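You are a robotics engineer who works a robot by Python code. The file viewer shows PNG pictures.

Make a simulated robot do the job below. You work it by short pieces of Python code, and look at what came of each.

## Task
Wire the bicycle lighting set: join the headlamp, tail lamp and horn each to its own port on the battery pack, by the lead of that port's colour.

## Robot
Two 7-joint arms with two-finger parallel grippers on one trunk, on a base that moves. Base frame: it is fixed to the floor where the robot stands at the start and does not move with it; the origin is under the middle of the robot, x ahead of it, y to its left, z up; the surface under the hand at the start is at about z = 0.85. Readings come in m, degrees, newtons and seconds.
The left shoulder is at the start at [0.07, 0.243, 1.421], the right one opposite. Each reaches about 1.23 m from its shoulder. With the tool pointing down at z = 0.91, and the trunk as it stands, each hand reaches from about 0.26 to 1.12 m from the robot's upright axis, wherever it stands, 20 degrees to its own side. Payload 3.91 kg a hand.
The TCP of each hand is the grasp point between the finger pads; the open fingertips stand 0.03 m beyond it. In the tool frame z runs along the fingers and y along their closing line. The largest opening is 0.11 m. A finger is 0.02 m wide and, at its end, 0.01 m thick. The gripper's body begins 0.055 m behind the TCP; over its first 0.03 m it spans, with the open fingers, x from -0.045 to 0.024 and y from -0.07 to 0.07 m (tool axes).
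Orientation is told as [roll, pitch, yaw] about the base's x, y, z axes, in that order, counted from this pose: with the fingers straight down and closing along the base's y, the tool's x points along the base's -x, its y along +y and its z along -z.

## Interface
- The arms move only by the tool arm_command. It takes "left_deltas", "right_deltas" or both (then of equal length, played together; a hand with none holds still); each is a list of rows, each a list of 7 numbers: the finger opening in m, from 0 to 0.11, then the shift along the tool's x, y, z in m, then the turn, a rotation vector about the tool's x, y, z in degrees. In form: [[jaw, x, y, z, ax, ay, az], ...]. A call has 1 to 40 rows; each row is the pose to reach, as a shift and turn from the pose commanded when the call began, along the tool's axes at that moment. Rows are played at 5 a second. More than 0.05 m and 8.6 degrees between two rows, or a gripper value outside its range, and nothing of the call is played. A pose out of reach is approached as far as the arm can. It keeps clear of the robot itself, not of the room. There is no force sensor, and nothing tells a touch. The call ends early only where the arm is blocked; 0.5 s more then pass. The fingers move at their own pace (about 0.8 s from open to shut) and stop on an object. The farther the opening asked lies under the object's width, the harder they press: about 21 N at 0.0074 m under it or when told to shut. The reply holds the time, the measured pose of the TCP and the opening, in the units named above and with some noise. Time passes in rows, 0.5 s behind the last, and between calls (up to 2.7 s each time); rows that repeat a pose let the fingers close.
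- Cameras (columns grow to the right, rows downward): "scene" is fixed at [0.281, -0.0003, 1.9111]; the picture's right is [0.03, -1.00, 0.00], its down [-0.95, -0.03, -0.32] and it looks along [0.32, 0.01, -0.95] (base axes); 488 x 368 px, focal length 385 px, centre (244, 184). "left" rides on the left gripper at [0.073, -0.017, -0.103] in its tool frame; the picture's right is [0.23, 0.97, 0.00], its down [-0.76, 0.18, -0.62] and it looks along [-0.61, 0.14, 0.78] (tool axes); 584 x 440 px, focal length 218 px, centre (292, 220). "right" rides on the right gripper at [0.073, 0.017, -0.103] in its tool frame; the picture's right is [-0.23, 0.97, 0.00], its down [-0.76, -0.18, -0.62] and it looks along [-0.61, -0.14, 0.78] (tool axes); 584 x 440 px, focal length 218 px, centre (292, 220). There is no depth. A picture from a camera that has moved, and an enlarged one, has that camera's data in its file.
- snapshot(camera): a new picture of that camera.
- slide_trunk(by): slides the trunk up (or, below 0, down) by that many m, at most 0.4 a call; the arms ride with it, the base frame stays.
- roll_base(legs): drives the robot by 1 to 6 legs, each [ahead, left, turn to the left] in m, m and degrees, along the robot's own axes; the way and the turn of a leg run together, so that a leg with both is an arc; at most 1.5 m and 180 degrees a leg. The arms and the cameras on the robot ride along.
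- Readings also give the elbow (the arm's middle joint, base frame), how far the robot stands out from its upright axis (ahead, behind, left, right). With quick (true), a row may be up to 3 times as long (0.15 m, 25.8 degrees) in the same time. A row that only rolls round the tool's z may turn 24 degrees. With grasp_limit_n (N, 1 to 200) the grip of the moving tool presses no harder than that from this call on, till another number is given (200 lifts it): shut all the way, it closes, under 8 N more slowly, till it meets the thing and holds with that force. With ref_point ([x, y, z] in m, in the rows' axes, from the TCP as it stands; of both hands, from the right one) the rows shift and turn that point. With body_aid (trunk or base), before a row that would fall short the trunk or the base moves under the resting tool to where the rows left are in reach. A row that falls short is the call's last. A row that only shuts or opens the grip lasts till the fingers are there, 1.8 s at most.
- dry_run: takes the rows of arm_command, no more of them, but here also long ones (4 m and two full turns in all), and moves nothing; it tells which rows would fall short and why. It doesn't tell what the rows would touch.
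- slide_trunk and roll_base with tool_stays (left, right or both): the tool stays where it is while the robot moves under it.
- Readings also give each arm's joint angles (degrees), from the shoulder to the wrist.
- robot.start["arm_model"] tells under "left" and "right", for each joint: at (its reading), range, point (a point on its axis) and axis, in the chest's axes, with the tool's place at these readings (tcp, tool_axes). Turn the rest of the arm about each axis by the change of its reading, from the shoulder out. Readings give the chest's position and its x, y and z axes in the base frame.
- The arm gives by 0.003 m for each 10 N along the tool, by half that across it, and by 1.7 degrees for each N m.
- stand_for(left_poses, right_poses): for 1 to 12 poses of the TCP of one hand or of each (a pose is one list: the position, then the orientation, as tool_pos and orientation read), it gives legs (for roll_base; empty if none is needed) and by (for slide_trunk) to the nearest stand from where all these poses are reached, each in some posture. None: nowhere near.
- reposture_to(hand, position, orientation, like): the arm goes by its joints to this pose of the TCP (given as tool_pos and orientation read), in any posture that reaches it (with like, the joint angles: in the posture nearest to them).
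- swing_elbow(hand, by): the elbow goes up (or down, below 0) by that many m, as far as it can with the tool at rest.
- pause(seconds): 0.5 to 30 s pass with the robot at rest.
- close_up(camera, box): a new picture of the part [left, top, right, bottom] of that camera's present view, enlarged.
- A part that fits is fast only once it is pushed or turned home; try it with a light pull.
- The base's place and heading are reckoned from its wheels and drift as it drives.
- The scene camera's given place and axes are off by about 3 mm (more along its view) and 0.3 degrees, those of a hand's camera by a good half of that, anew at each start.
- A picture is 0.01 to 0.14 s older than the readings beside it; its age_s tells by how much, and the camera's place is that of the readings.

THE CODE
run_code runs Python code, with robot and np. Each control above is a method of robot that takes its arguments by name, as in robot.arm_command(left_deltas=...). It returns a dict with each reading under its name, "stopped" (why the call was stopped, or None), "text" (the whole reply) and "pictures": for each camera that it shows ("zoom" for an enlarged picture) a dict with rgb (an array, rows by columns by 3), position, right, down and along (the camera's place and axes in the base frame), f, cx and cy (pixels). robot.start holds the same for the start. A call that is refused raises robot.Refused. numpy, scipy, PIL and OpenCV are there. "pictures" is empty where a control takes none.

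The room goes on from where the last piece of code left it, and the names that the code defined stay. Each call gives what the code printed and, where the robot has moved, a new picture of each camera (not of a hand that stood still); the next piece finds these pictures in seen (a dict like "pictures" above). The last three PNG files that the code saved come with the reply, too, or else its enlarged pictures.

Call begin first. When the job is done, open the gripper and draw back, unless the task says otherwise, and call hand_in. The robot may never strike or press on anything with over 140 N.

Request:
begin()

```text
The code runs in /workdir/runs/start0.
t: 0.0
left_tool_pos: [0.555, 0.3241, 1.1697]
left_orientation: [0.0, 0.1, 0.0]
left_gripper_width: 0.11
left_joint angles: [51.1, 67.5, -53.3, 133.3, 79.3, -99.4, 60.3]
left_elbow: [0.2684, 0.7316, 1.2905]
right_tool_pos: [0.8711, -0.1166, 0.9993]
right_orientation: [-0.2, 0.1, 0.0]
right_gripper_width: 0.1099
right_joint angles: [36.4, 2.6, -16.8, 82.3, 13.3, -115.9, 18.2]
right_elbow: [0.4194, -0.2576, 1.0051]
trunk travel left (down, up): [-0.866, 0.074]
robot x, y, heading: [-0.0021, -0.0003, 0.0]
stands out: [0.934, 0.27, 0.826, 0.329]
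chest position: [0.0116, 0.0046, 1.4191]
chest axes: [[1.0, 0.0, -0.0086], [0.0, 1.0, -0.0032], [0.0086, 0.0032, 1.0]]
at 0 s; pictures: scene, right, left
```

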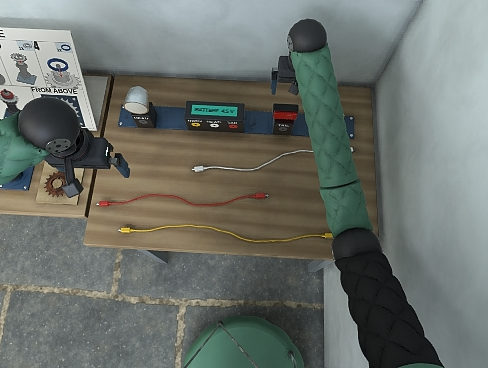

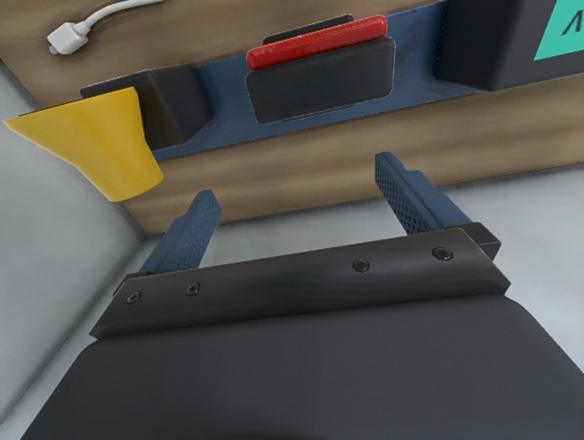

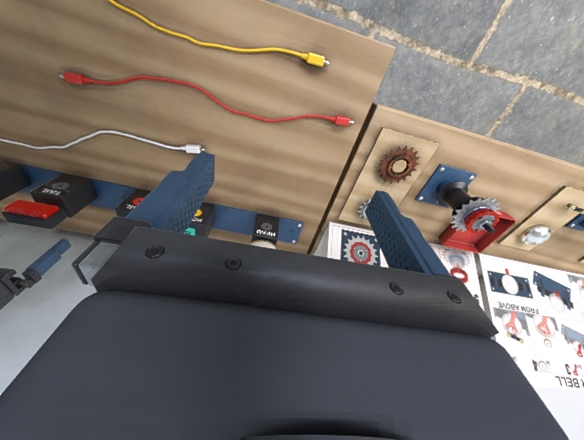

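```python
print(robot.start.keys())
print(robot.start['arm_model'])
from PIL import Image
r=robot.close_up(camera='scene',box=[100,70,260,190])
Image.fromarray(r['pictures']['zoom']['rgb']).save('a.png')
print({k:v for k,v in r['pictures']['zoom'].items() if k!='rgb'}, r['pictures']['zoom']['rgb'].shape)
r=robot.close_up(camera='scene',box=[175,85,255,145])
Image.fromarray(r['pictures']['zoom']['rgb']).save('b.png')
r=robot.close_up(camera='scene',box=[230,70,390,190])
Image.fromarray(r['pictures']['zoom']['rgb']).save('c.png')
```

```text
dict_keys(['stopped', 'text', 't', 'left_tool_pos', 'left_orientation', 'left_gripper_width', 'left_joint angles', 'left_elbow', 'right_tool_pos', 'right_orientation', 'right_gripper_width', 'right_joint angles', 'right_elbow', 'trunk travel left (down, up)', 'robot x, y, heading', 'stands out', 'chest position', 'chest axes', 'pictures', 'arm_model'])
{'left': {'at': [51.1, 67.5, -53.34, 133.31, 79.31, -99.36, 60.27], 'range': [[-66.0, 170.0], [-23.0, 147.0], [-147.0, 147.0], [2.0, 144.0], [-164.0, 164.0], [-115.0, 115.0], [-172.0, 172.0]], 'point': [[0.0577, 0.1513, 0.0017], [0.0577, 0.2379, 0.002], [0.1064, 0.388, -0.0361], [0.2553, 0.7266, -0.1247], [0.3654, 0.6067, -0.1044], [0.5306, 0.3156, -0.0481], [0.5315, 0.3159, -0.1031]], 'axis': [[0.0, -1.0, -0.0032], [0.6212, -0.0025, 0.7837], [-0.2999, -0.9246, 0.2348], [-0.066, -0.2254, -0.972], [-0.4868, 0.8576, -0.1658], [-0.8682, -0.496, -0.0168], [-0.0161, -0.0056, 0.9999]], 'slides': [False, False, False, False, False, False, False], 'tcp': [0.5337, 0.3167, -0.2381], 'tool_axes': [[-0.9999, 0.0, -0.0161], [-0.0001, 1.0, 0.0056], [0.0161, 0.0056, -0.9999]]}, 'right': {'at': [36.4, 2.63, -16.76, 82.28, 13.3, -115.94, 18.16], 'range': [[-66.0, 170.0], [-23.0, 147.0], [-147.0, 147.0],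 [2.0, 144.0], [-164.0, 164.0], [-115.0, 115.0], [-172.0, 172.0]], 'point': [[0.0578, -0.1604, 0.0007], [0.0578, -0.2471, 0.0005], [0.1551, -0.2541, -0.1292], [0.4108, -0.2599, -0.4107], [0.5644, -0.2185, -0.3706], [0.852, -0.1242, -0.2169], [0.8529, -0.1239, -0.2719]], 'axis': [[0.0, -1.0, -0.0032], [-0.7997, 0.0019, -0.6004], [0.5997, -0.0434, -0.799], [0.2043, -0.9572, 0.2053], [0.8473, 0.2779, 0.4527], [0.3116, -0.9502, 0.0001], [0.0162, 0.0052, -0.9999]], 'slides': [False, False, False, False, False, False, False], 'tcp': [0.8551, -0.1232, -0.4069], 'tool_axes': [[-0.9999, 0.0001, -0.0162], [0.0, 1.0, 0.0052], [0.0162, 0.0052, -0.9999]]}}
{'position': array([ 2.8100e-01, -3.0000e-04,  1.9111e+00]), 'right': array([ 0.0336, -0.9994,  0.    ]), 'down': array([-0.9473, -0.0318, -0.3187]), 'along': array([ 0.3185,  0.0107, -0.9479]), 'f': 1173.7, 'cx': 439.2, 'cy': 348.7, 'age_s': 0.124} (368, 488, 3)
at 0 s; pictures: a.png, b.png, c.png
```

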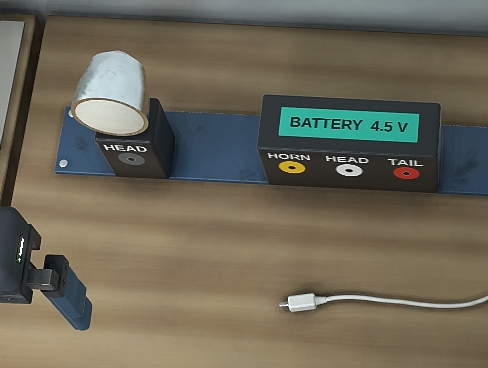

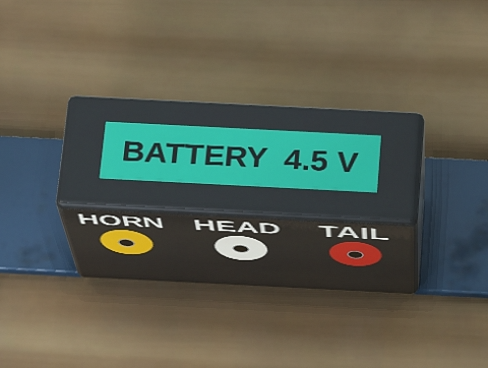

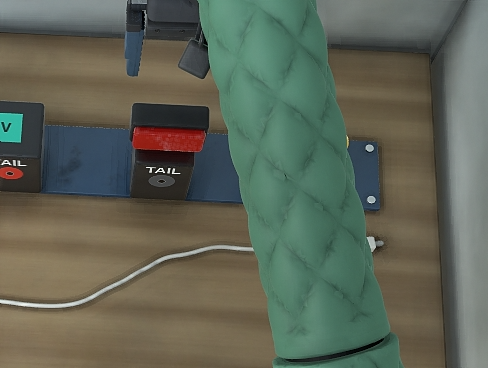

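```python
import numpy as np, cv2, time
from PIL import Image
from scipy.spatial.transform import Rotation as Ro, Slerp
np.set_printoptions(precision=4,suppress=True,linewidth=160)
R0=np.diag([-1.,1,-1])
def Rof(o): return Ro.from_euler('xyz',o,degrees=True).as_matrix()@R0
def Oof(R): return Ro.from_matrix(R@R0).as_euler('xyz',degrees=True)
def ray(p,u,v):
    d=np.array(p['along'])+(u-p['cx'])/p['f']*np.array(p['right'])+(v-p['cy'])/p['f']*np.array(p['down'])
    return np.array(p['position']),d/np.linalg.norm(d)
def onz(p,u,v,z):
    o,d=ray(p,u,v); return o+d*(z-o[2])/d[2]
def onx(p,u,v,x):
    o,d=ray(p,u,v); return o+d*(x-o[0])/d[0]
def proj(p,X):
    d=np.array(X)-np.array(p['position']); M=np.array([p['right'],p['down'],p['along']]).T
    c=np.linalg.solve(M,d)
    return np.array([p['cx']+p['f']*c[0]/c[2],p['cy']+p['f']*c[1]/c[2]])
def tri(rays):
    A=np.zeros((3,3));b=np.zeros(3)
    for o,d in rays:
        P=np.eye(3)-np.outer(d,d);A+=P;b+=P@o
    X=np.linalg.solve(A,b)
    return X,[float(np.linalg.norm(np.cross(X-o,d))) for o,d in rays]
S=robot.start['pictures']['scene']
for n,(u,v) in dict(wl=(198,169),wr=(352,149),rl=(104,204),rr=(261,196),yl=(125,231),yr=(329,236),tFL=(83,245),tBR=(376,85),tBL=(112,75),tR=(378,200)).items():
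    print(n,onz(S,u,v,0.855))
for n,(u,v) in dict(horn=(195.6,124.7),head=(214.4,125.5),tail=(233.2,126.5),H=(143,122),T=(283,129.3)).items():
    print(n,onz(S,u,v,0.88))
last=robot.start
CMD={h:[np.array(last[h+'_tool_pos']),Rof(last[h+'_orientation']),0.11] for h in('left','right')}
print(robot.start['text'])
```

```text
wl [0.6777 0.1481 0.855 ]
wr [ 0.7569 -0.3071  0.855 ]
rl [0.5625 0.4078 0.855 ]
rr [ 0.6012 -0.0383  0.855 ]
yl [0.4869 0.3378 0.855 ]
yr [ 0.4919 -0.2287  0.855 ]
tFL [0.4442 0.448  0.855 ]
tBR [ 0.9808 -0.3954  0.855 ]
tBL [0.9895 0.4461 0.855 ]
tR [ 0.6005 -0.3724  0.855 ]
horn [0.809  0.1618 0.88  ]
head [0.8082 0.1056 0.88  ]
tail [0.8068 0.0495 0.88  ]
H [0.8127 0.3196 0.88  ]
T [ 0.8026 -0.0986  0.88  ]
t: 0.0
left_tool_pos: [0.555, 0.3241, 1.1697]
left_orientation: [0.0, 0.1, 0.0]
left_gripper_width: 0.11
left_joint angles: [51.1, 67.5, -53.3, 133.3, 79.3, -99.4, 60.3]
left_elbow: [0.2684, 0.7316, 1.2905]
right_tool_pos: [0.8711, -0.1166, 0.9993]
right_orientation: [-0.2, 0.1, 0.0]
right_gripper_width: 0.1099
right_joint angles: [36.4, 2.6, -16.8, 82.3, 13.3, -115.9, 18.2]
right_elbow: [0.4194, -0.2576, 1.0051]
trunk travel left (down, up): [-0.866, 0.074]
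robot x, y, heading: [-0.0021, -0.0003, 0.0]
stands out: [0.934, 0.27, 0.826, 0.329]
chest position: [0.0116, 0.0046, 1.4191]
chest axes: [[1.0, 0.0, -0.0086], [0.0, 1.0, -0.0032], [0.0086, 0.0032, 1.0]]
at 0 s; pictures: none, as the robot has not moved
```

```python
def upd(r):
    global last
    last=r
def meas(h): return np.array(last[h+'_tool_pos']),Rof(last[h+'_orientation'])
def sync(h):
    p,R=meas(h); CMD[h][0]=p; CMD[h][1]=R
def rows_to(h,wps,step=0.03,ang=6.0,hold=0):
    p0,Rc,j0=CMD[h]; rows=[]; pa,Ra,ja=p0,Rc,j0
    for (p,R,j) in wps:
        p=pa if p is None else np.array(p,float); R=Ra if R is None else R; j=ja if j is None else j
        rv=Ro.from_matrix(Ra.T@R).as_rotvec()
        n=max(1,int(np.ceil(np.linalg.norm(p-pa)/step-1e-6)),int(np.ceil(np.degrees(np.linalg.norm(rv))/ang-1e-6)))
        for i in range(1,n+1):
            s=i/n; pi=pa+s*(p-pa); Ri=Ra@Ro.from_rotvec(rv*s).as_matrix()
            rows.append([float(j)]+list(map(float,Rc.T@(pi-p0)))+list(map(float,Ro.from_matrix(Rc.T@Ri).as_rotvec(degrees=True))))
        pa,Ra,ja=p,R,j
    rows+= [rows[-1]]*hold
    return rows,(pa,Ra,ja)
def status(h):
    p,R=meas(h)
    print(h,'t',last['t'],'pos',p,'ori',last[h+'_orientation'],'w',last[h+'_gripper_width'],'err',(p-CMD[h][0])*1000,'elb',last[h+'_elbow'],'q',last[h+'_joint angles'])
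def path(h,wps,step=0.03,ang=6.0,hold=0,quiet=False,**kw):
    rows,end=rows_to(h,wps,step,ang,hold)
    assert len(rows)<=40,len(rows)
    r=robot.arm_command(**{h+'_deltas':rows},**kw); upd(r)
    CMD[h]=list(end)
    if r['stopped']:
        print('STOPPED',r['stopped']); print(r['text']); sync(h)
    elif np.linalg.norm(meas(h)[0]-end[0])>0.006:
        print('OFF',r['text'])
    if not quiet: status(h)
    return r
def go(h,p=None,R=None,j=None,**kw): return path(h,[(p,R,j)],**kw)
def dry(h,wps):
    rows,end=rows_to(h,wps,0.1,15)
    r=robot.dry_run(**{h+'_deltas':rows}); print(r['text']); return r
r=go('right',[0.87,-0.1166,1.10])
r=go('right',[0.78,-0.1166,1.16])
print(r['text'])
```

```text
STOPPED stopped in row 3 (right hand): the arm was blocked; the commanded pose is now the measured one
t: 1.0
left_tool_pos: [0.5555, 0.3243, 1.1698]
left_orientation: [-0.1, 0.1, 0.0]
left_gripper_width: 0.11
left_joint angles: [51.2, 67.3, -53.4, 133.2, 79.3, -99.5, 60.3]
left_elbow: [0.2687, 0.7289, 1.2907]
right_tool_pos: [0.8707, -0.1118, 1.019]
right_orientation: [-0.2, 0.2, 0.0]
right_gripper_width: 0.1099
right_joint angles: [39.2, 7.7, -23.7, 83.3, 22.9, -115.9, 25.1]
right_elbow: [0.4358, -0.3006, 1.0268]
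right joints allow a turn about the tool's z of: [140.0, -220.0]
trunk travel left (down, up): [-0.866, 0.074]
robot x, y, heading: [-0.0021, -0.0003, 0.0]
stands out: [0.936, 0.27, 0.827, 0.38]
chest position: [0.0114, 0.0064, 1.4202]
chest axes: [[1.0, -0.0003, -0.0085], [0.0002, 1.0, -0.0044], [0.0085, 0.0044, 1.0]]
stopped in row 3 (right hand): the arm was blocked; the commanded pose is now the measured one
right t 1.0 pos [ 0.8707 -0.1118  1.019 ] ori [-0.2, 0.2, 0.0] w 0.1099 err [0. 0. 0.] elb [0.4358, -0.3006, 1.0268] q [39.2, 7.7, -23.7, 83.3, 22.9, -115.9, 25.1]
STOPPED stopped in row 2 (right hand): the arm was blocked; the commanded pose is now the measured one
t: 2.5
left_tool_pos: [0.5543, 0.3252, 1.1705]
left_orientation: [-0.1, 0.1, 0.0]
left_gripper_width: 0.11
left_joint angles: [51.1, 67.6, -53.3, 133.2, 79.4, -99.3, 60.1]
left_elbow: [0.2673, 0.7298, 1.2922]
right_tool_pos: [0.8693, -0.0962, 1.0197]
right_orientation: [-0.3, 0.1, 0.0]
right_gripper_width: 0.1099
right_joint angles: [39.4, 6.8, -24.7, 83.2, 22.7, -116.0, 26.3]
right_elbow: [0.4369, -0.2922, 1.0256]
right joints allow a turn about the tool's z of: [140.0, -220.0]
trunk travel left (down, up): [-0.866, 0.074]
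robot x, y, heading: [-0.0021, -0.0004, 0.0]
stands out: [0.935, 0.27, 0.827, 0.372]
chest position: [0.0121, 0.0049, 1.4204]
chest axes: [[1.0, -0.0002, -0.0087], [0.0002, 1.0, -0.0035], [0.0087, 0.0035, 1.0]]
stopped in row 2 (right hand): the arm was blocked; the commanded pose is now the measured one
right t 2.5 pos [ 0.8693 -0.0962  1.0197] ori [-0.3, 0.1, 0.0] w 0.1099 err [0. 0. 0.] elb [0.4369, -0.2922, 1.0256] q [39.4, 6.8, -24.7, 83.2, 22.7, -116.0, 26.3]
t: 2.5
left_tool_pos: [0.5543, 0.3252, 1.1705]
left_orientation: [-0.1, 0.1, 0.0]
left_gripper_width: 0.11
left_joint angles: [51.1, 67.6, -53.3, 133.2, 79.4, -99.3, 60.1]
left_elbow: [0.2673, 0.7298, 1.2922]
right_tool_pos: [0.8693, -0.0962, 1.0197]
right_orientation: [-0.3, 0.1, 0.0]
right_gripper_width: 0.1099
right_joint angles: [39.4, 6.8, -24.7, 83.2, 22.7, -116.0, 26.3]
right_elbow: [0.4369, -0.2922, 1.0256]
right joints allow a turn about the tool's z of: [140.0, -220.0]
trunk travel left (down, up): [-0.866, 0.074]
robot x, y, heading: [-0.0021, -0.0004, 0.0]
stands out: [0.935, 0.27, 0.827, 0.372]
chest position: [0.0121, 0.0049, 1.4204]
chest axes: [[1.0, -0.0002, -0.0087], [0.0002, 1.0, -0.0035], [0.0087, 0.0035, 1.0]]
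stopped in row 2 (right hand): the arm was blocked; the commanded pose is now the measured one
at 2 s; pictures: scene, right
```

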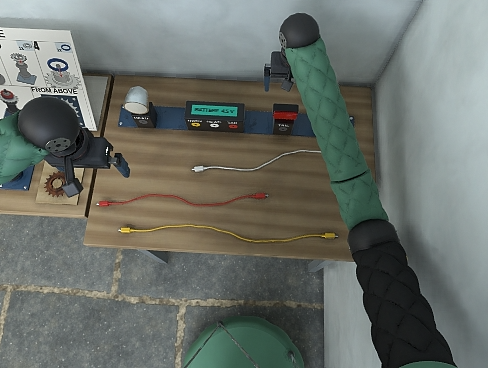

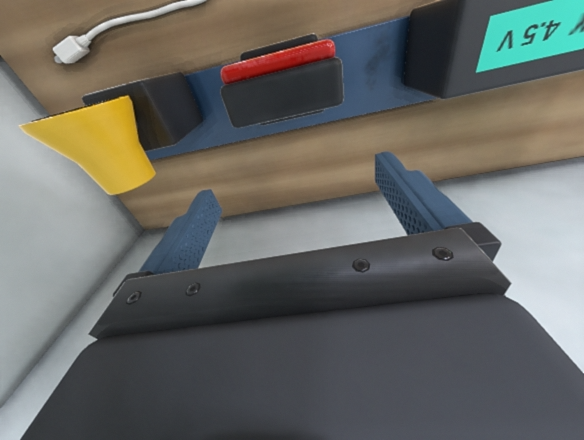

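```python
class Stop(Exception): pass
_path=path
def path(h,wps,**kw):
    r=_path(h,wps,**kw)
    if r['stopped']: raise Stop(r['stopped'])
    return r
def base(legs,**kw):
    r=robot.roll_base(legs=legs,**kw); upd(r); sync('left'); sync('right'); print(r['text'])
    if r['stopped']: raise Stop(r['stopped'])
def trunk(by,**kw):
    r=robot.slide_trunk(by=by,**kw); upd(r); sync('left'); sync('right'); print(r['text'])
    if r['stopped']: raise Stop(r['stopped'])
base([[0,0.05,0]])
trunk(0.06)
base([[0,0.17,0]])
```

```text
t: 4.1
left_tool_pos: [0.5536, 0.3766, 1.1699]
left_orientation: [-0.3, 0.1, 0.1]
left_gripper_width: 0.11
left_joint angles: [51.1, 67.5, -53.3, 133.2, 79.4, -99.4, 60.2]
left_elbow: [0.2669, 0.7805, 1.2911]
right_tool_pos: [0.8687, -0.0442, 1.0194]
right_orientation: [-0.2, 0.0, -0.1]
right_gripper_width: 0.1099
right_joint angles: [39.4, 6.9, -24.7, 83.2, 22.8, -115.9, 26.2]
right_elbow: [0.4384, -0.2424, 1.0266]
trunk travel left (down, up): [-0.866, 0.074]
robot x, y, heading: [0.0009, 0.0487, -0.1]
stands out: [0.935, 0.27, 0.829, 0.371]
chest position: [0.0134, 0.0577, 1.4201]
chest axes: [[1.0, 0.0, -0.0085], [-0.0001, 1.0, -0.0053], [0.0085, 0.0053, 0.9999]]
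t: 5.4
left_tool_pos: [0.5544, 0.3743, 1.23]
left_orientation: [-0.2, 0.2, 0.1]
left_gripper_width: 0.11
left_joint angles: [50.9, 67.6, -53.2, 133.3, 79.4, -99.3, 60.1]
left_elbow: [0.2674, 0.7804, 1.3495]
right_tool_pos: [0.8698, -0.0464, 1.0776]
right_orientation: [-0.1, 0.1, -0.1]
right_gripper_width: 0.1099
right_joint angles: [39.3, 6.8, -24.7, 83.2, 22.7, -116.0, 26.3]
right_elbow: [0.4369, -0.2424, 1.0855]
trunk travel left (down, up): [-0.926, 0.014]
robot x, y, heading: [0.0008, 0.0484, -0.1]
stands out: [0.935, 0.27, 0.827, 0.372]
chest position: [0.0117, 0.0535, 1.4795]
chest axes: [[1.0, -0.0006, -0.0086], [0.0006, 1.0, -0.0032], [0.0086, 0.0032, 1.0]]
t: 7.3
left_tool_pos: [0.5535, 0.5414, 1.2304]
left_orientation: [0.2, 0.2, 0.0]
left_gripper_width: 0.11
left_joint angles: [51.1, 67.4, -53.2, 133.4, 79.4, -99.5, 60.4]
left_elbow: [0.2654, 0.9477, 1.3485]
right_tool_pos: [0.8702, 0.1207, 1.0777]
right_orientation: [-0.1, 0.2, 0.0]
right_gripper_width: 0.1099
right_joint angles: [39.2, 7.0, -24.6, 83.4, 22.8, -116.0, 26.2]
right_elbow: [0.4339, -0.075, 1.0853]
trunk travel left (down, up): [-0.926, 0.014]
robot x, y, heading: [-0.0002, 0.2187, -0.3]
stands out: [0.934, 0.27, 0.823, 0.375]
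chest position: [0.0134, 0.2232, 1.481]
chest axes: [[1.0, 0.0008, -0.0088], [-0.0008, 1.0, -0.0014], [0.0088, 0.0014, 1.0]]
at 7 s; pictures: scene, right, left
```

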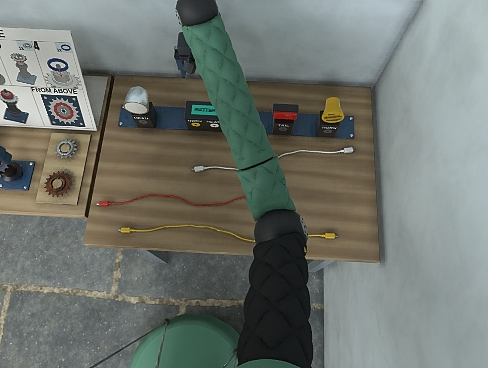

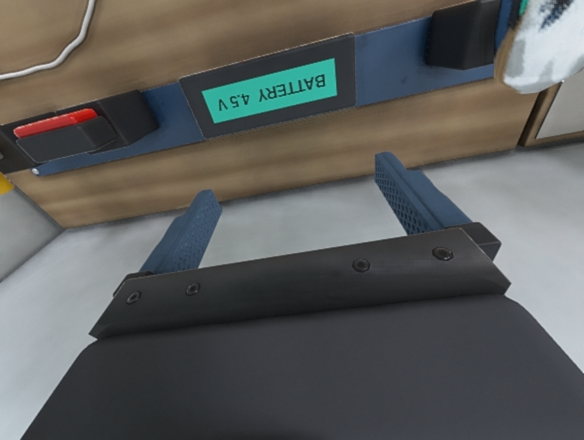

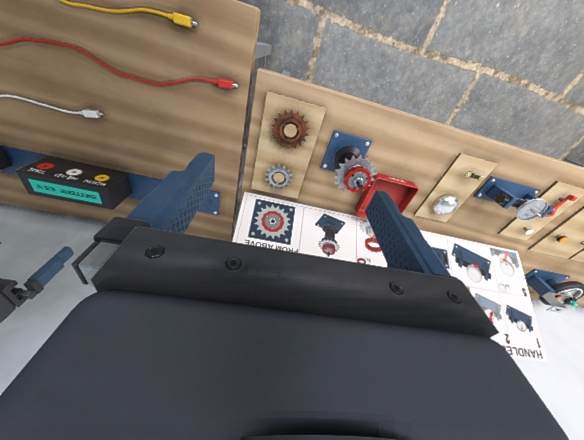

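```python
go('right',[0.85,0.12,1.078],Rof([0,-15,0]))
go('right',[0.78,0.12,1.06],Rof([0,-30,0]))
```

```text
right t 9.0 pos [0.848  0.1206 1.0816] ori [0.2, -15.2, -0.2] w 0.1099 err [-2.   0.6  3.6] elb [0.3922, -0.0999, 1.0511] q [33.4, 10.0, -26.1, 94.7, 17.4, -105.9, 27.8]
right t 10.2 pos [0.7791 0.12   1.0611] ori [-0.1, -30.0, 0.0] w 0.1099 err [-0.9  0.   1.1] elb [0.3066, -0.1371, 1.0065] q [23.0, 14.2, -28.7, 108.4, 8.8, -94.9, 31.6]
at 10 s; pictures: scene, right
```

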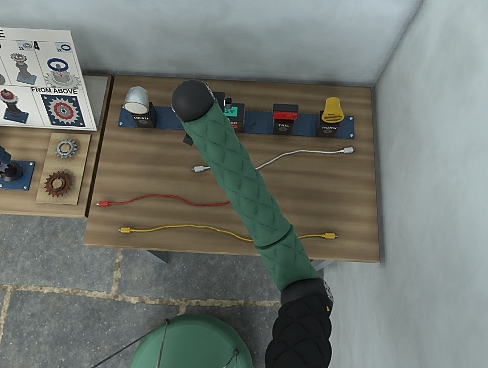

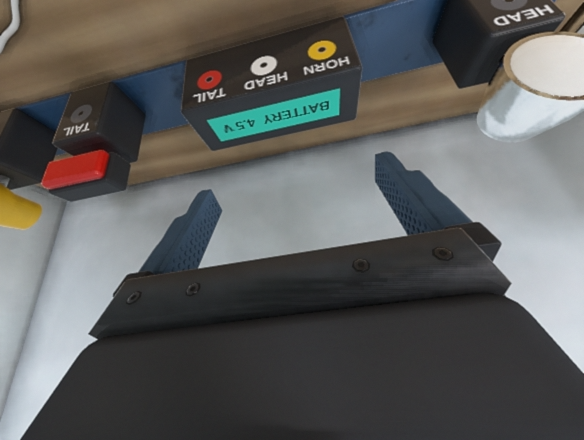

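```python
base([[0,0.25,0]],tool_stays='right')
```

```text
t: 15.8
left_tool_pos: [0.5545, 0.7949, 1.2297]
left_orientation: [-0.1, 0.1, -0.1]
left_gripper_width: 0.11
left_joint angles: [50.9, 67.7, -53.2, 133.0, 79.4, -99.1, 59.8]
left_elbow: [0.2654, 1.2032, 1.351]
right_tool_pos: [0.7775, 0.1226, 1.0628]
right_orientation: [0.0, -30.0, -0.1]
right_gripper_width: 0.1099
right_joint angles: [16.6, 30.4, -12.9, 109.4, 25.3, -87.4, 20.6]
right_elbow: [0.2408, -0.0368, 1.0411]
trunk travel left (down, up): [-0.926, 0.014]
robot x, y, heading: [0.0042, 0.4748, -0.2]
stands out: [0.802, 0.27, 0.825, 0.6]
chest position: [0.0108, 0.4735, 1.4807]
chest axes: [[1.0, -0.001, -0.0071], [0.001, 1.0, -0.0013], [0.0071, 0.0013, 1.0]]
at 16 s; pictures: scene, left
```

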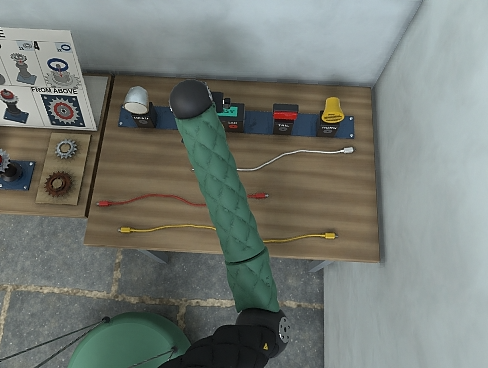

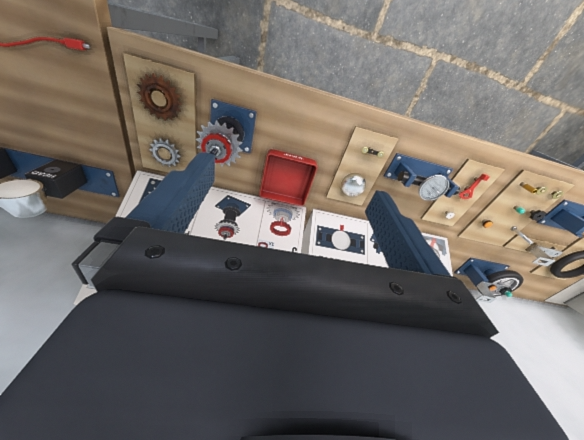

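```python
go('right',[0.71,0.11,1.03],Rof([0,-30,0]))
go('right',[0.71,0.11,0.96],Rof([0,-30,0]),hold=2)
SZ={'scene':(488,368),'left':(584,440),'right':(584,440)}
def pic(r,key,cam):
    p=dict(r['pictures'][key]); p['cam']=cam
    for h in('left','right'):
        if h+'_tool_pos' in r: p[h]=(np.array(r[h+'_tool_pos']),Rof(r[h+'_orientation']))
    return p
def snap(cam):
    r=robot.snapshot(camera=cam); 
    if 'right_tool_pos' in r: upd(r)
    return pic(r,cam,cam)
def zoom(cam,c,k=6):
    W,H=SZ[cam]; w,h=W/k,H/k
    l=min(max(c[0]-w/2,0),W-w); t=min(max(c[1]-h/2,0),H-h)
    r=robot.close_up(camera=cam,box=[int(round(l)),int(round(t)),int(round(l+w)),int(round(t+h))])
    return pic(r,'zoom',cam)
def save(p,n): Image.fromarray(p['rgb'] if isinstance(p,dict) else p).save(n)
r=robot.snapshot(camera='right'); print(r.keys()); print(r['text'])
P=snap('right'); print({k:v for k,v in P.items() if k!='rgb'})
z1=zoom('right',proj(P,[0.808,0.106,0.88]),4); save(z1,'a.png')
z2=zoom('right',proj(P,[0.678,0.148,0.857]),5); save(z2,'b.png')
print({k:v for k,v in z1.items() if k!='rgb'})
```

```text
right t 16.9 pos [0.71   0.1107 1.0291] ori [0.1, -30.0, -0.2] w 0.1099 err [ 0.   0.7 -0.9] elb [0.1662, -0.0599, 1.0316] q [7.5, 32.8, -10.3, 115.3, 25.1, -84.5, 21.8]
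right t 18.0 pos [0.7095 0.1115 0.9589] ori [0.1, -29.9, -0.2] w 0.1099 err [-0.5  1.5 -1.1] elb [0.143, -0.049, 1.0204] q [4.8, 31.4, -11.7, 110.5, 22.5, -77.5, 20.8]
dict_keys(['stopped', 'text', 'taken', 'pictures'])
taken
{'position': array([0.5967, 0.1281, 1.0133]), 'right': array([0.1984, 0.9736, 0.1128]), 'down': array([ 0.3472, -0.1774,  0.9209]), 'along': array([ 0.9165, -0.1435, -0.3732]), 'f': 218.4, 'cx': 292.0, 'cy': 220.0, 'age_s': 0.096, 'cam': 'right'}
{'position': array([0.5967, 0.1281, 1.0133]), 'right': array([0.1984, 0.9736, 0.1128]), 'down': array([ 0.3472, -0.1774,  0.9209]), 'along': array([ 0.9165, -0.1435, -0.3732]), 'f': 873.5, 'cx': 272.0, 'cy': 380.0, 'age_s': 0.096, 'cam': 'right'}
at 18 s; pictures: scene, right, a.png, b.png
```

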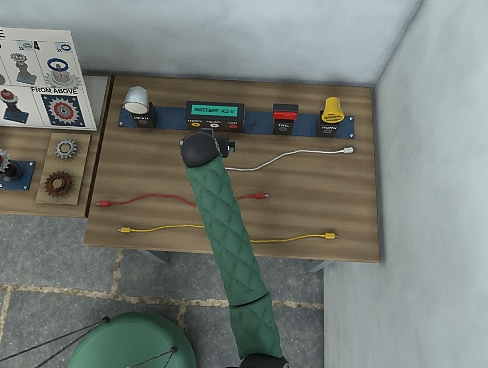

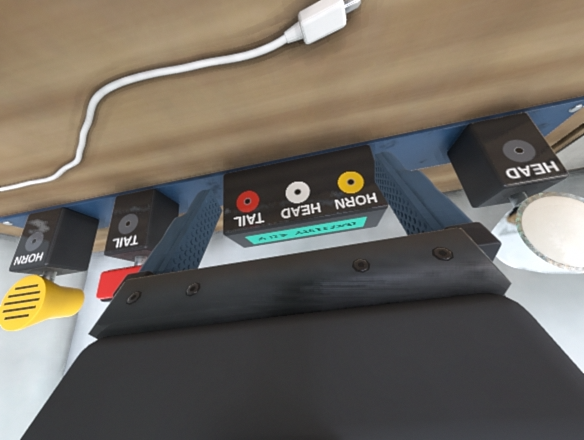

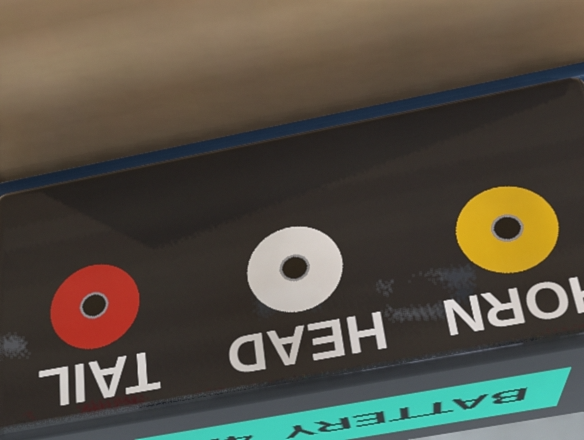

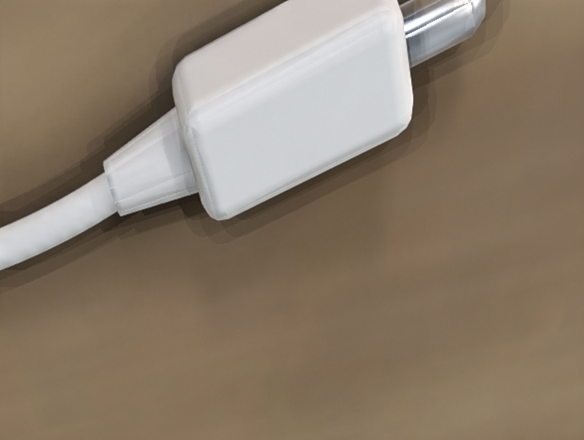

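```python
PORT={}
guess=dict(bY=(350.6,182),bW=(297.5,191.7),bR=(247.3,201.2),H=(519,150),T=(128,223),N=(33,242))
sg=dict(bY=(195.6,124.7),bW=(214.4,125.5),bR=(233.2,126.5),H=(143,122),T=(283,129.3),N=(328,131.5))
for k in guess:
    X,e=tri([ray(P,*guess[k]),ray(S,*sg[k])]); PORT[k]=X; print(k,X,np.array(e)*1000)
def rect(p,C,e1,e2,half,res):
    n=int(round(2*half/res))+1; g=np.linspace(-half,half,n)
    X=np.array(C)[None,None]+g[None,:,None]*np.array(e1)[None,None]+g[:,None,None]*np.array(e2)[None,None]
    M=np.linalg.inv(np.array([p['right'],p['down'],p['along']]).T)
    c=(X-np.array(p['position']))@M.T
    u=p['cx']+p['f']*c[...,0]/c[...,2]-0.5; v=p['cy']+p['f']*c[...,1]/c[...,2]-0.5
    return cv2.remap(p['rgb'],u.astype('f4'),v.astype('f4'),cv2.INTER_CUBIC)
ims=[]
for k in PORT:
    z=zoom('right',proj(P,PORT[k]),6)
    ims.append(rect(z,PORT[k],[0,-1,0],[0,0,-1],0.02,0.0001))
save(np.vstack([np.hstack(ims[:3]),np.hstack(ims[3:])]),'a.png')
p,R=meas('right'); print(R.T@(P['position']-p),R.T@P['right'],R.T@P['down'],R.T@P['along'])
for i in range(3):
    r=robot.pause(seconds=0.5); upd(r); status('right'); Q=snap('right'); print(Q['position'],Q['along'])
```

```text
bY [0.7977 0.1596 0.902 ] [1.2919 1.2919]
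bW [0.7983 0.1048 0.9002] [1.2619 1.2619]
bR [0.7973 0.0494 0.9   ] [1.022 1.022]
H [0.8002 0.313  0.9029] [0.8956 0.8956]
T [ 0.7935 -0.0964  0.8992] [0.7238 0.7238]
N [ 0.7895 -0.2269  0.9014] [0.4263 0.4263]
[ 0.0707  0.0164 -0.1034] [-0.2253  0.9743  0.0011] [-0.7606 -0.1751 -0.6252] [-0.6089 -0.1417  0.7804]
right t 18.5 pos [0.7096 0.1113 0.9592] ori [0.1, -29.9, -0.2] w 0.1099 err [-0.4  1.3 -0.8] elb [0.143, -0.049, 1.0204] q [4.8, 31.4, -11.7, 110.5, 22.5, -77.6, 20.8]
[0.5968 0.1279 1.0135] [ 0.9166 -0.1438 -0.3729]
right t 19.0 pos [0.7096 0.1113 0.9594] ori [0.1, -29.9, -0.2] w 0.1099 err [-0.4  1.3 -0.6] elb [0.143, -0.049, 1.0204] q [4.8, 31.4, -11.7, 110.5, 22.5, -77.6, 20.8]
[0.5967 0.1279 1.0136] [ 0.9167 -0.1438 -0.3728]
right t 19.5 pos [0.7096 0.1113 0.9593] ori [0.1, -29.9, -0.2] w 0.1099 err [-0.4  1.3 -0.7] elb [0.143, -0.049, 1.0204] q [4.8, 31.4, -11.7, 110.5, 22.5, -77.6, 20.8]
[0.5968 0.1279 1.0136] [ 0.9166 -0.1438 -0.3728]
at 19 s; pictures: scene, a.png
```

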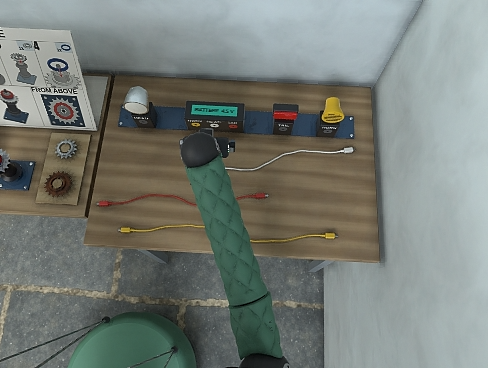

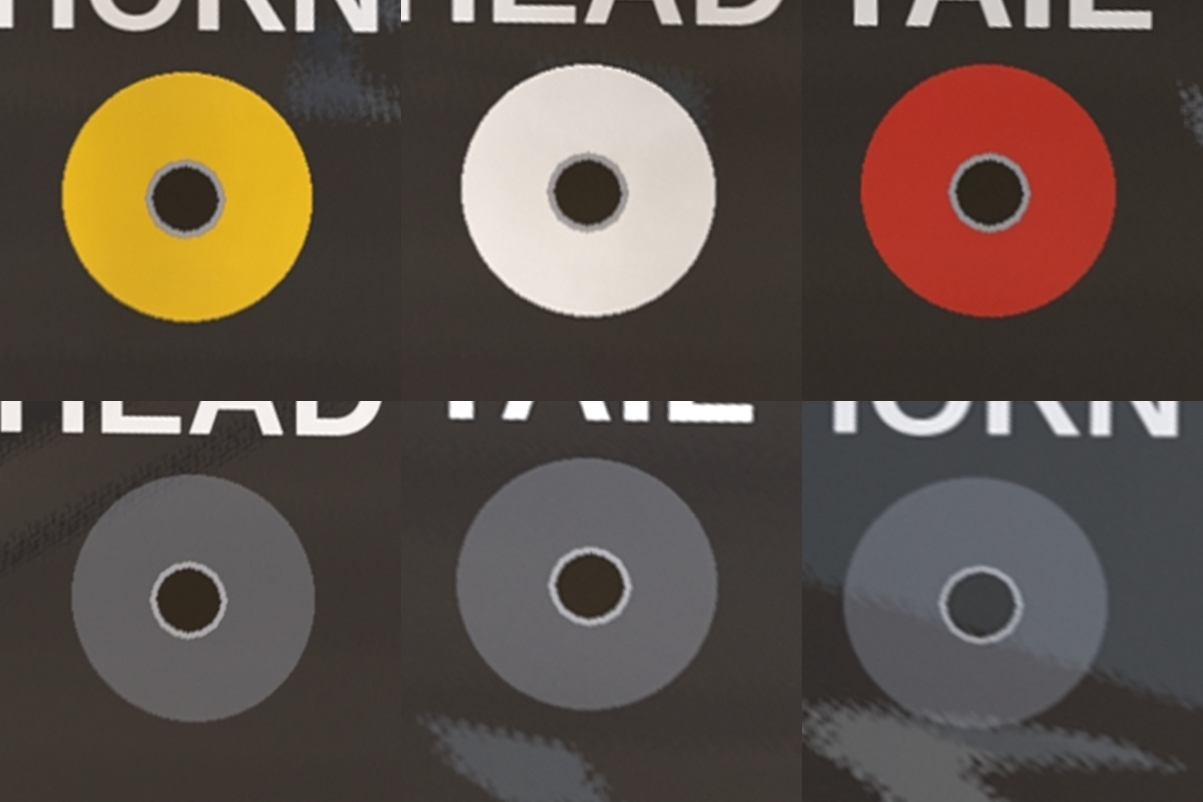

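```python
from scipy import ndimage as ndi
def find_port(p,C,half=0.014,res=0.0001,r0=0.00325):
    im=rect(p,C,[0,-1,0],[0,0,-1],half,res)
    g=im.astype('f4').max(2); g=ndi.gaussian_filter(g,1.2)
    lg=np.log(g+15)
    n=50; yy,xx=np.mgrid[-n:n+1,-n:n+1]; rr=np.hypot(xx,yy)*res
    a=((rr>r0+0.0001)&(rr<r0+0.0006)).astype('f4'); b=((rr<r0-0.0002)&(rr>r0-0.001)).astype('f4')
    sc=cv2.filter2D(lg,-1,a/a.sum()-b/b.sum(),borderType=cv2.BORDER_REPLICATE)
    cy,cx=np.unravel_index(sc.argmax(),sc.shape)
    th=np.linspace(0,2*np.pi,72,endpoint=False); rs=np.arange(24,42,0.25)
    for it in range(2):
        prof=ndi.map_coordinates(g,[cy+np.outer(np.sin(th),rs),cx+np.outer(np.cos(th),rs)],order=1)
        dp=np.gradient(prof,axis=1); ri=rs[dp.argmax(1)]
        A=np.c_[np.ones(72),np.cos(th),np.sin(th),np.cos(2*th),np.sin(2*th)]; w=np.ones(72)
        for _ in range(6):
            co=np.linalg.lstsq(A*w[:,None],ri*w,rcond=None)[0]; e=ri-A@co; w=1/np.sqrt(1+(e/0.8)**2)
        cx=cx+co[1]; cy=cy+co[2]
    c0=(im.shape[0]-1)/2
    X=np.array(C)+np.array([0,-(cx-c0)*res,-(cy-c0)*res])
    vis=im.copy(); cv2.circle(vis,(int(round(cx)),int(round(cy))),int(co[0]),(0,255,0),1)
    return proj(p,X),dict(score=float(sc.max()),r=co[0]*res*1000,rms=float(np.sqrt(np.mean(e**2))),X=X,vis=vis)
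OBS=[]
def survey(cam='right',keys=None,maxd=0.42):
    Q=snap(cam); ims=[]
    for k in (keys or PORT):
        d=PORT[k]-Q['position']
        if d@Q['along']<0.03 or np.linalg.norm(d)>maxd or d[0]/np.linalg.norm(d)<0.4: continue
        c=proj(Q,PORT[k])
        if not(12<c[0]<572 and 12<c[1]<428): continue
        z=zoom(cam,c,6); uv,info=find_port(z,PORT[k])
        ok=info['rms']<0.9 and info['score']>0.3 and 2.8<info['r']<3.7
        print('  ',k,c.round(0),'ok' if ok else 'BAD','sc %.2f r %.2f rms %.2f'%(info['score'],info['r'],info['rms']),info['X'])
        ims.append(info['vis'])
        if ok: OBS.append(dict(k=k,cam=cam,uv=uv,p={a:b for a,b in z.items() if a!='rgb'},tool=meas(cam),t=last['t']))
    p,R=meas(cam); print('  mount',R.T@(Q['position']-p),R.T@Q['along'])
    return ims
def wait(s=0.5): upd(robot.pause(seconds=s))
allims=survey()
go('right',[0.71,0.11,0.92],Rof([0,-15,0]),hold=2); allims+=survey()
go('right',[0.70,0.20,0.95],Rof([0,-25,-25]),hold=2); allims+=survey()
go('right',[0.68,0.31,0.94],Rof([0,-25,0]),hold=2); allims+=survey()
def sheet(ims,n,cols=6):
    ims=list(ims)
    while len(ims)%cols: ims.append(np.zeros_like(ims[0]))
    save(np.vstack([np.hstack(ims[i:i+cols]) for i in range(0,len(ims),cols)]),n)
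sheet(allims,'a.png')
```

```text
bY [349. 182.] ok sc 0.99 r 3.23 rms 0.38 [0.7977 0.1612 0.902 ]
   bW [296. 191.] ok sc 0.92 r 3.25 rms 0.34 [0.7983 0.1063 0.9008]
   bR [247. 200.] ok sc 0.96 r 3.29 rms 0.37 [0.7973 0.0509 0.9006]
   H [518. 150.] ok sc 0.93 r 3.16 rms 0.34 [0.8002 0.3143 0.9028]
   T [128. 222.] ok sc 0.97 r 3.29 rms 0.35 [ 0.7935 -0.095   0.9005]
   N [ 33. 241.] ok sc 0.76 r 3.31 rms 0.32 [ 0.7895 -0.2243  0.9009]
  mount [ 0.0708  0.0164 -0.1033] [-0.6092 -0.142   0.7801]
right t 21.2 pos [0.7108 0.1101 0.9179] ori [0.3, -15.0, -0.2] w 0.1099 err [ 0.8  0.1 -2.1] elb [0.1816, -0.0375, 1.0212] q [9.6, 30.6, -14.6, 103.2, 28.0, -88.5, 19.3]
   bY [363. 243.] BAD sc 0.54 r 3.16 rms 3.12 [0.7977 0.1627 0.9005]
   bW [304. 252.] BAD sc 0.53 r 3.49 rms 3.43 [0.7983 0.1074 0.8996]
   bR [249. 260.] BAD sc 0.58 r 3.47 rms 3.22 [0.7973 0.0517 0.8991]
   H [555. 214.] ok sc 0.91 r 3.16 rms 0.31 [0.8002 0.3157 0.902 ]
   T [118. 280.] ok sc 0.92 r 3.34 rms 0.34 [ 0.7935 -0.0954  0.8982]
   N [ 15. 297.] ok sc 0.71 r 3.35 rms 0.36 [ 0.7895 -0.2263  0.898 ]
  mount [ 0.0718  0.0185 -0.104 ] [-0.6071 -0.1427  0.7817]
right t 22.9 pos [0.7007 0.2001 0.9478] ori [0.0, -24.9, -25.1] w 0.1099 err [ 0.7  0.1 -2.2] elb [0.175, 0.053, 0.9787] q [8.1, 20.2, -17.1, 110.2, 4.5, -93.2, 45.0]
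   bY [311. 217.] ok sc 0.95 r 3.24 rms 0.37 [0.7977 0.1615 0.9007]
   bW [274. 231.] ok sc 0.90 r 3.28 rms 0.35 [0.7983 0.1051 0.8993]
   bR [242. 244.] ok sc 0.96 r 3.30 rms 0.37 [0.7973 0.0494 0.8988]
   H [485. 147.] ok sc 0.96 r 3.19 rms 0.38 [0.8002 0.3153 0.9023]
   T [181. 268.] BAD sc 0.16 r 3.38 rms 4.95 [ 0.7935 -0.0885  0.9016]
  mount [ 0.0706  0.0176 -0.1029] [-0.6064 -0.1427  0.7822]
right t 24.6 pos [0.68   0.3109 0.9392] ori [0.0, -24.9, 0.0] w 0.1099 err [ 0.   0.9 -0.8] elb [0.1848, 0.055, 0.9852] q [9.1, 20.8, -27.0, 112.1, 10.3, -87.8, 31.8]
   bY [189. 251.] BAD sc 0.09 r 3.11 rms 4.82 [0.7977 0.1635 0.9011]
   bW [150. 256.] BAD sc 0.43 r 3.43 rms 3.47 [0.7983 0.1043 0.8983]
   bR [112. 263.] ok sc 1.05 r 3.31 rms 0.34 [0.7973 0.0481 0.898 ]
   H [312. 231.] ok sc 0.91 r 3.21 rms 0.30 [0.8002 0.3162 0.9011]
  mount [ 0.0719  0.0172 -0.1028] [-0.6083 -0.1423  0.7809]
at 25 s; pictures: scene, right, a.png
```

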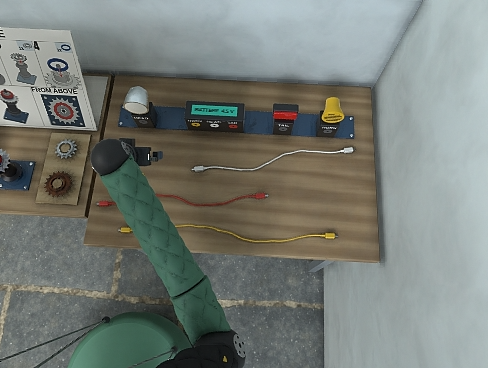

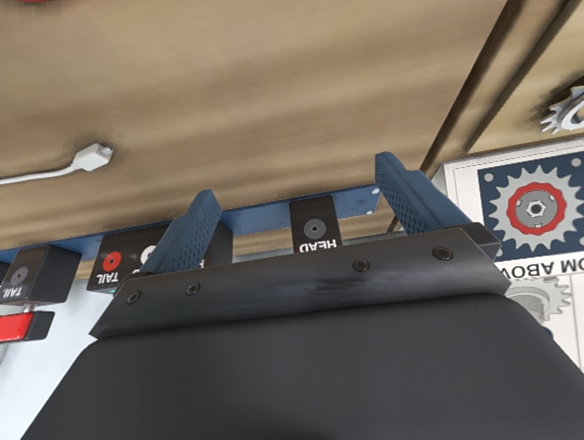

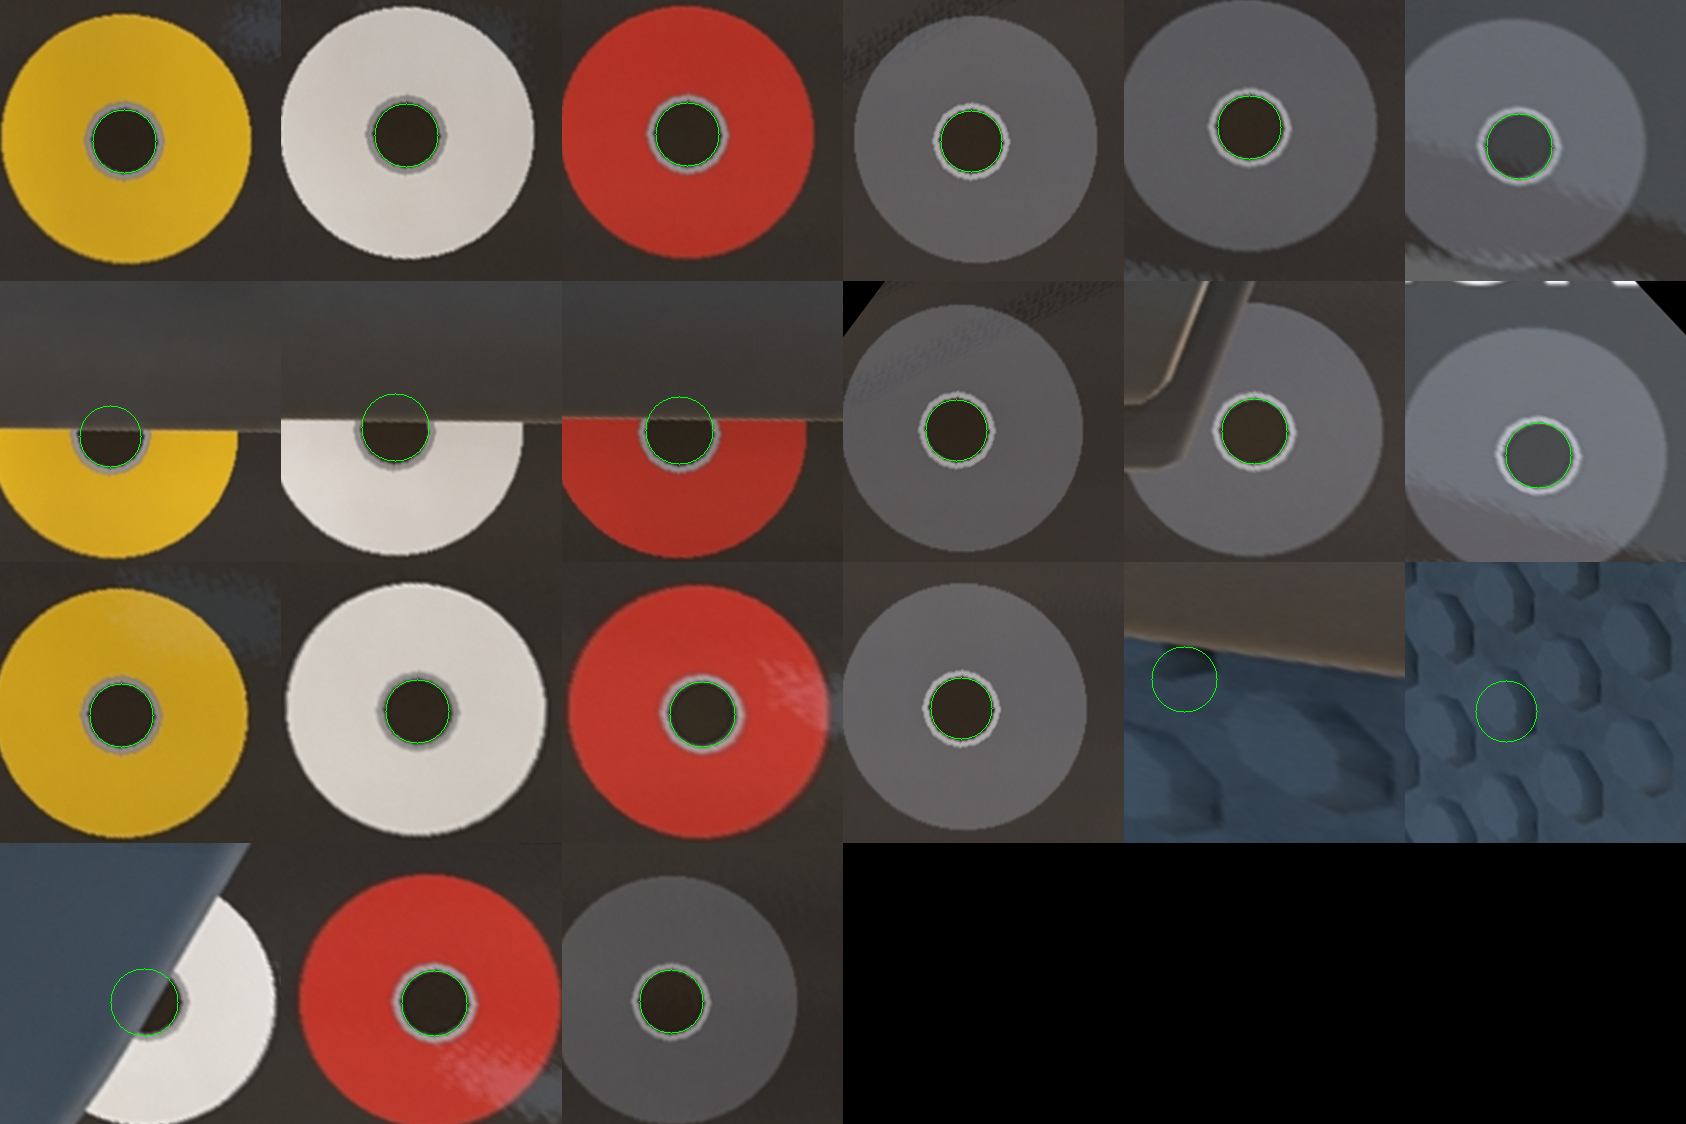

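```python
allims=[]
go('right',[0.73,0.26,0.95],Rof([0,-25,25]),hold=2); allims+=survey()
go('right',[0.73,0.10,0.96],Rof([0,-15,0]),hold=2); allims+=survey()
go('right',[0.72,-0.02,0.95],Rof([0,-25,-20]),hold=2); allims+=survey()
go('right',[0.72,-0.10,0.95],Rof([0,-25,0]),hold=2); allims+=survey()
print(last['stands out'])
```

```text
right t 26.2 pos [0.7305 0.2602 0.9473] ori [0.3, -25.2, 24.7] w 0.1099 err [ 0.5  0.2 -2.7] elb [0.225, -0.0192, 1.0251] q [14.8, 29.1, -26.8, 106.7, 30.5, -79.7, 7.4]
   bY [149. 198.] ok sc 0.94 r 3.27 rms 0.37 [0.7977 0.1626 0.8999]
   bW [ 70. 194.] ok sc 0.82 r 3.32 rms 0.41 [0.7983 0.1061 0.8984]
   H [322. 206.] ok sc 0.91 r 3.19 rms 0.36 [0.8002 0.3168 0.9012]
  mount [ 0.0711  0.0178 -0.1039] [-0.6063 -0.1429  0.7822]
right t 27.9 pos [0.7308 0.101  0.9573] ori [0.3, -15.0, -0.3] w 0.1099 err [ 0.8  1.  -2.7] elb [0.2119, -0.0614, 1.0422] q [13.4, 33.7, -16.5, 103.6, 31.7, -90.5, 21.3]
   bY [366. 194.] ok sc 1.00 r 3.23 rms 0.39 [0.7977 0.1609 0.901 ]
   bW [309. 204.] ok sc 0.93 r 3.28 rms 0.36 [0.7983 0.1057 0.8991]
   bR [255. 214.] ok sc 0.96 r 3.31 rms 0.36 [0.7973 0.0499 0.8985]
   H [551. 160.] ok sc 0.80 r 3.16 rms 0.34 [0.8002 0.3141 0.9028]
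   T [128. 237.] ok sc 0.94 r 3.33 rms 0.38 [ 0.7935 -0.0976  0.898 ]
  mount [ 0.0721  0.0154 -0.1049] [-0.6067 -0.1418  0.7822]
right t 29.8 pos [ 0.7198 -0.0198  0.9468] ori [0.1, -25.2, -20.0] w 0.1099 err [-0.2  0.2 -3.2] elb [0.1501, -0.0833, 1.0445] q [5.8, 35.7, -6.6, 103.0, 23.4, -80.8, 32.7]
   bW [495. 133.] ok sc 0.98 r 3.28 rms 0.35 [0.7983 0.1056 0.8994]
   bR [410. 165.] ok sc 0.94 r 3.30 rms 0.39 [0.7973 0.0498 0.899 ]
   T [266. 219.] ok sc 0.82 r 3.32 rms 0.38 [ 0.7935 -0.0977  0.8986]
   N [186. 250.] BAD sc 0.11 r 3.05 rms 3.62 [ 0.7895 -0.2272  0.9054]
  mount [ 0.071   0.0153 -0.1039] [-0.6069 -0.1438  0.7818]
right t 31.4 pos [ 0.72   -0.1     0.9492] ori [0.2, -24.8, -0.3] w 0.1099 err [ 0.   0.  -0.8] elb [0.1377, -0.1455, 1.0972] q [4.3, 44.4, -4.7, 97.3, 41.2, -71.3, 9.0]
   bW [538. 158.] ok sc 0.99 r 3.22 rms 0.31 [0.7983 0.1078 0.9   ]
   bR [468. 171.] ok sc 1.01 r 3.25 rms 0.31 [0.7973 0.0528 0.8996]
   T [307. 200.] ok sc 0.88 r 3.28 rms 0.35 [ 0.7935 -0.0933  0.8991]
   N [183. 225.] BAD sc 0.12 r 2.62 rms 4.56 [ 0.7895 -0.2346  0.8883]
  mount [ 0.0721  0.0166 -0.1017] [-0.6077 -0.1416  0.7814]
[0.743, 0.27, 0.823, 0.708]
at 31 s; pictures: scene, right, 087_zoom.png, 088_zoom.png, 089_zoom.png
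```

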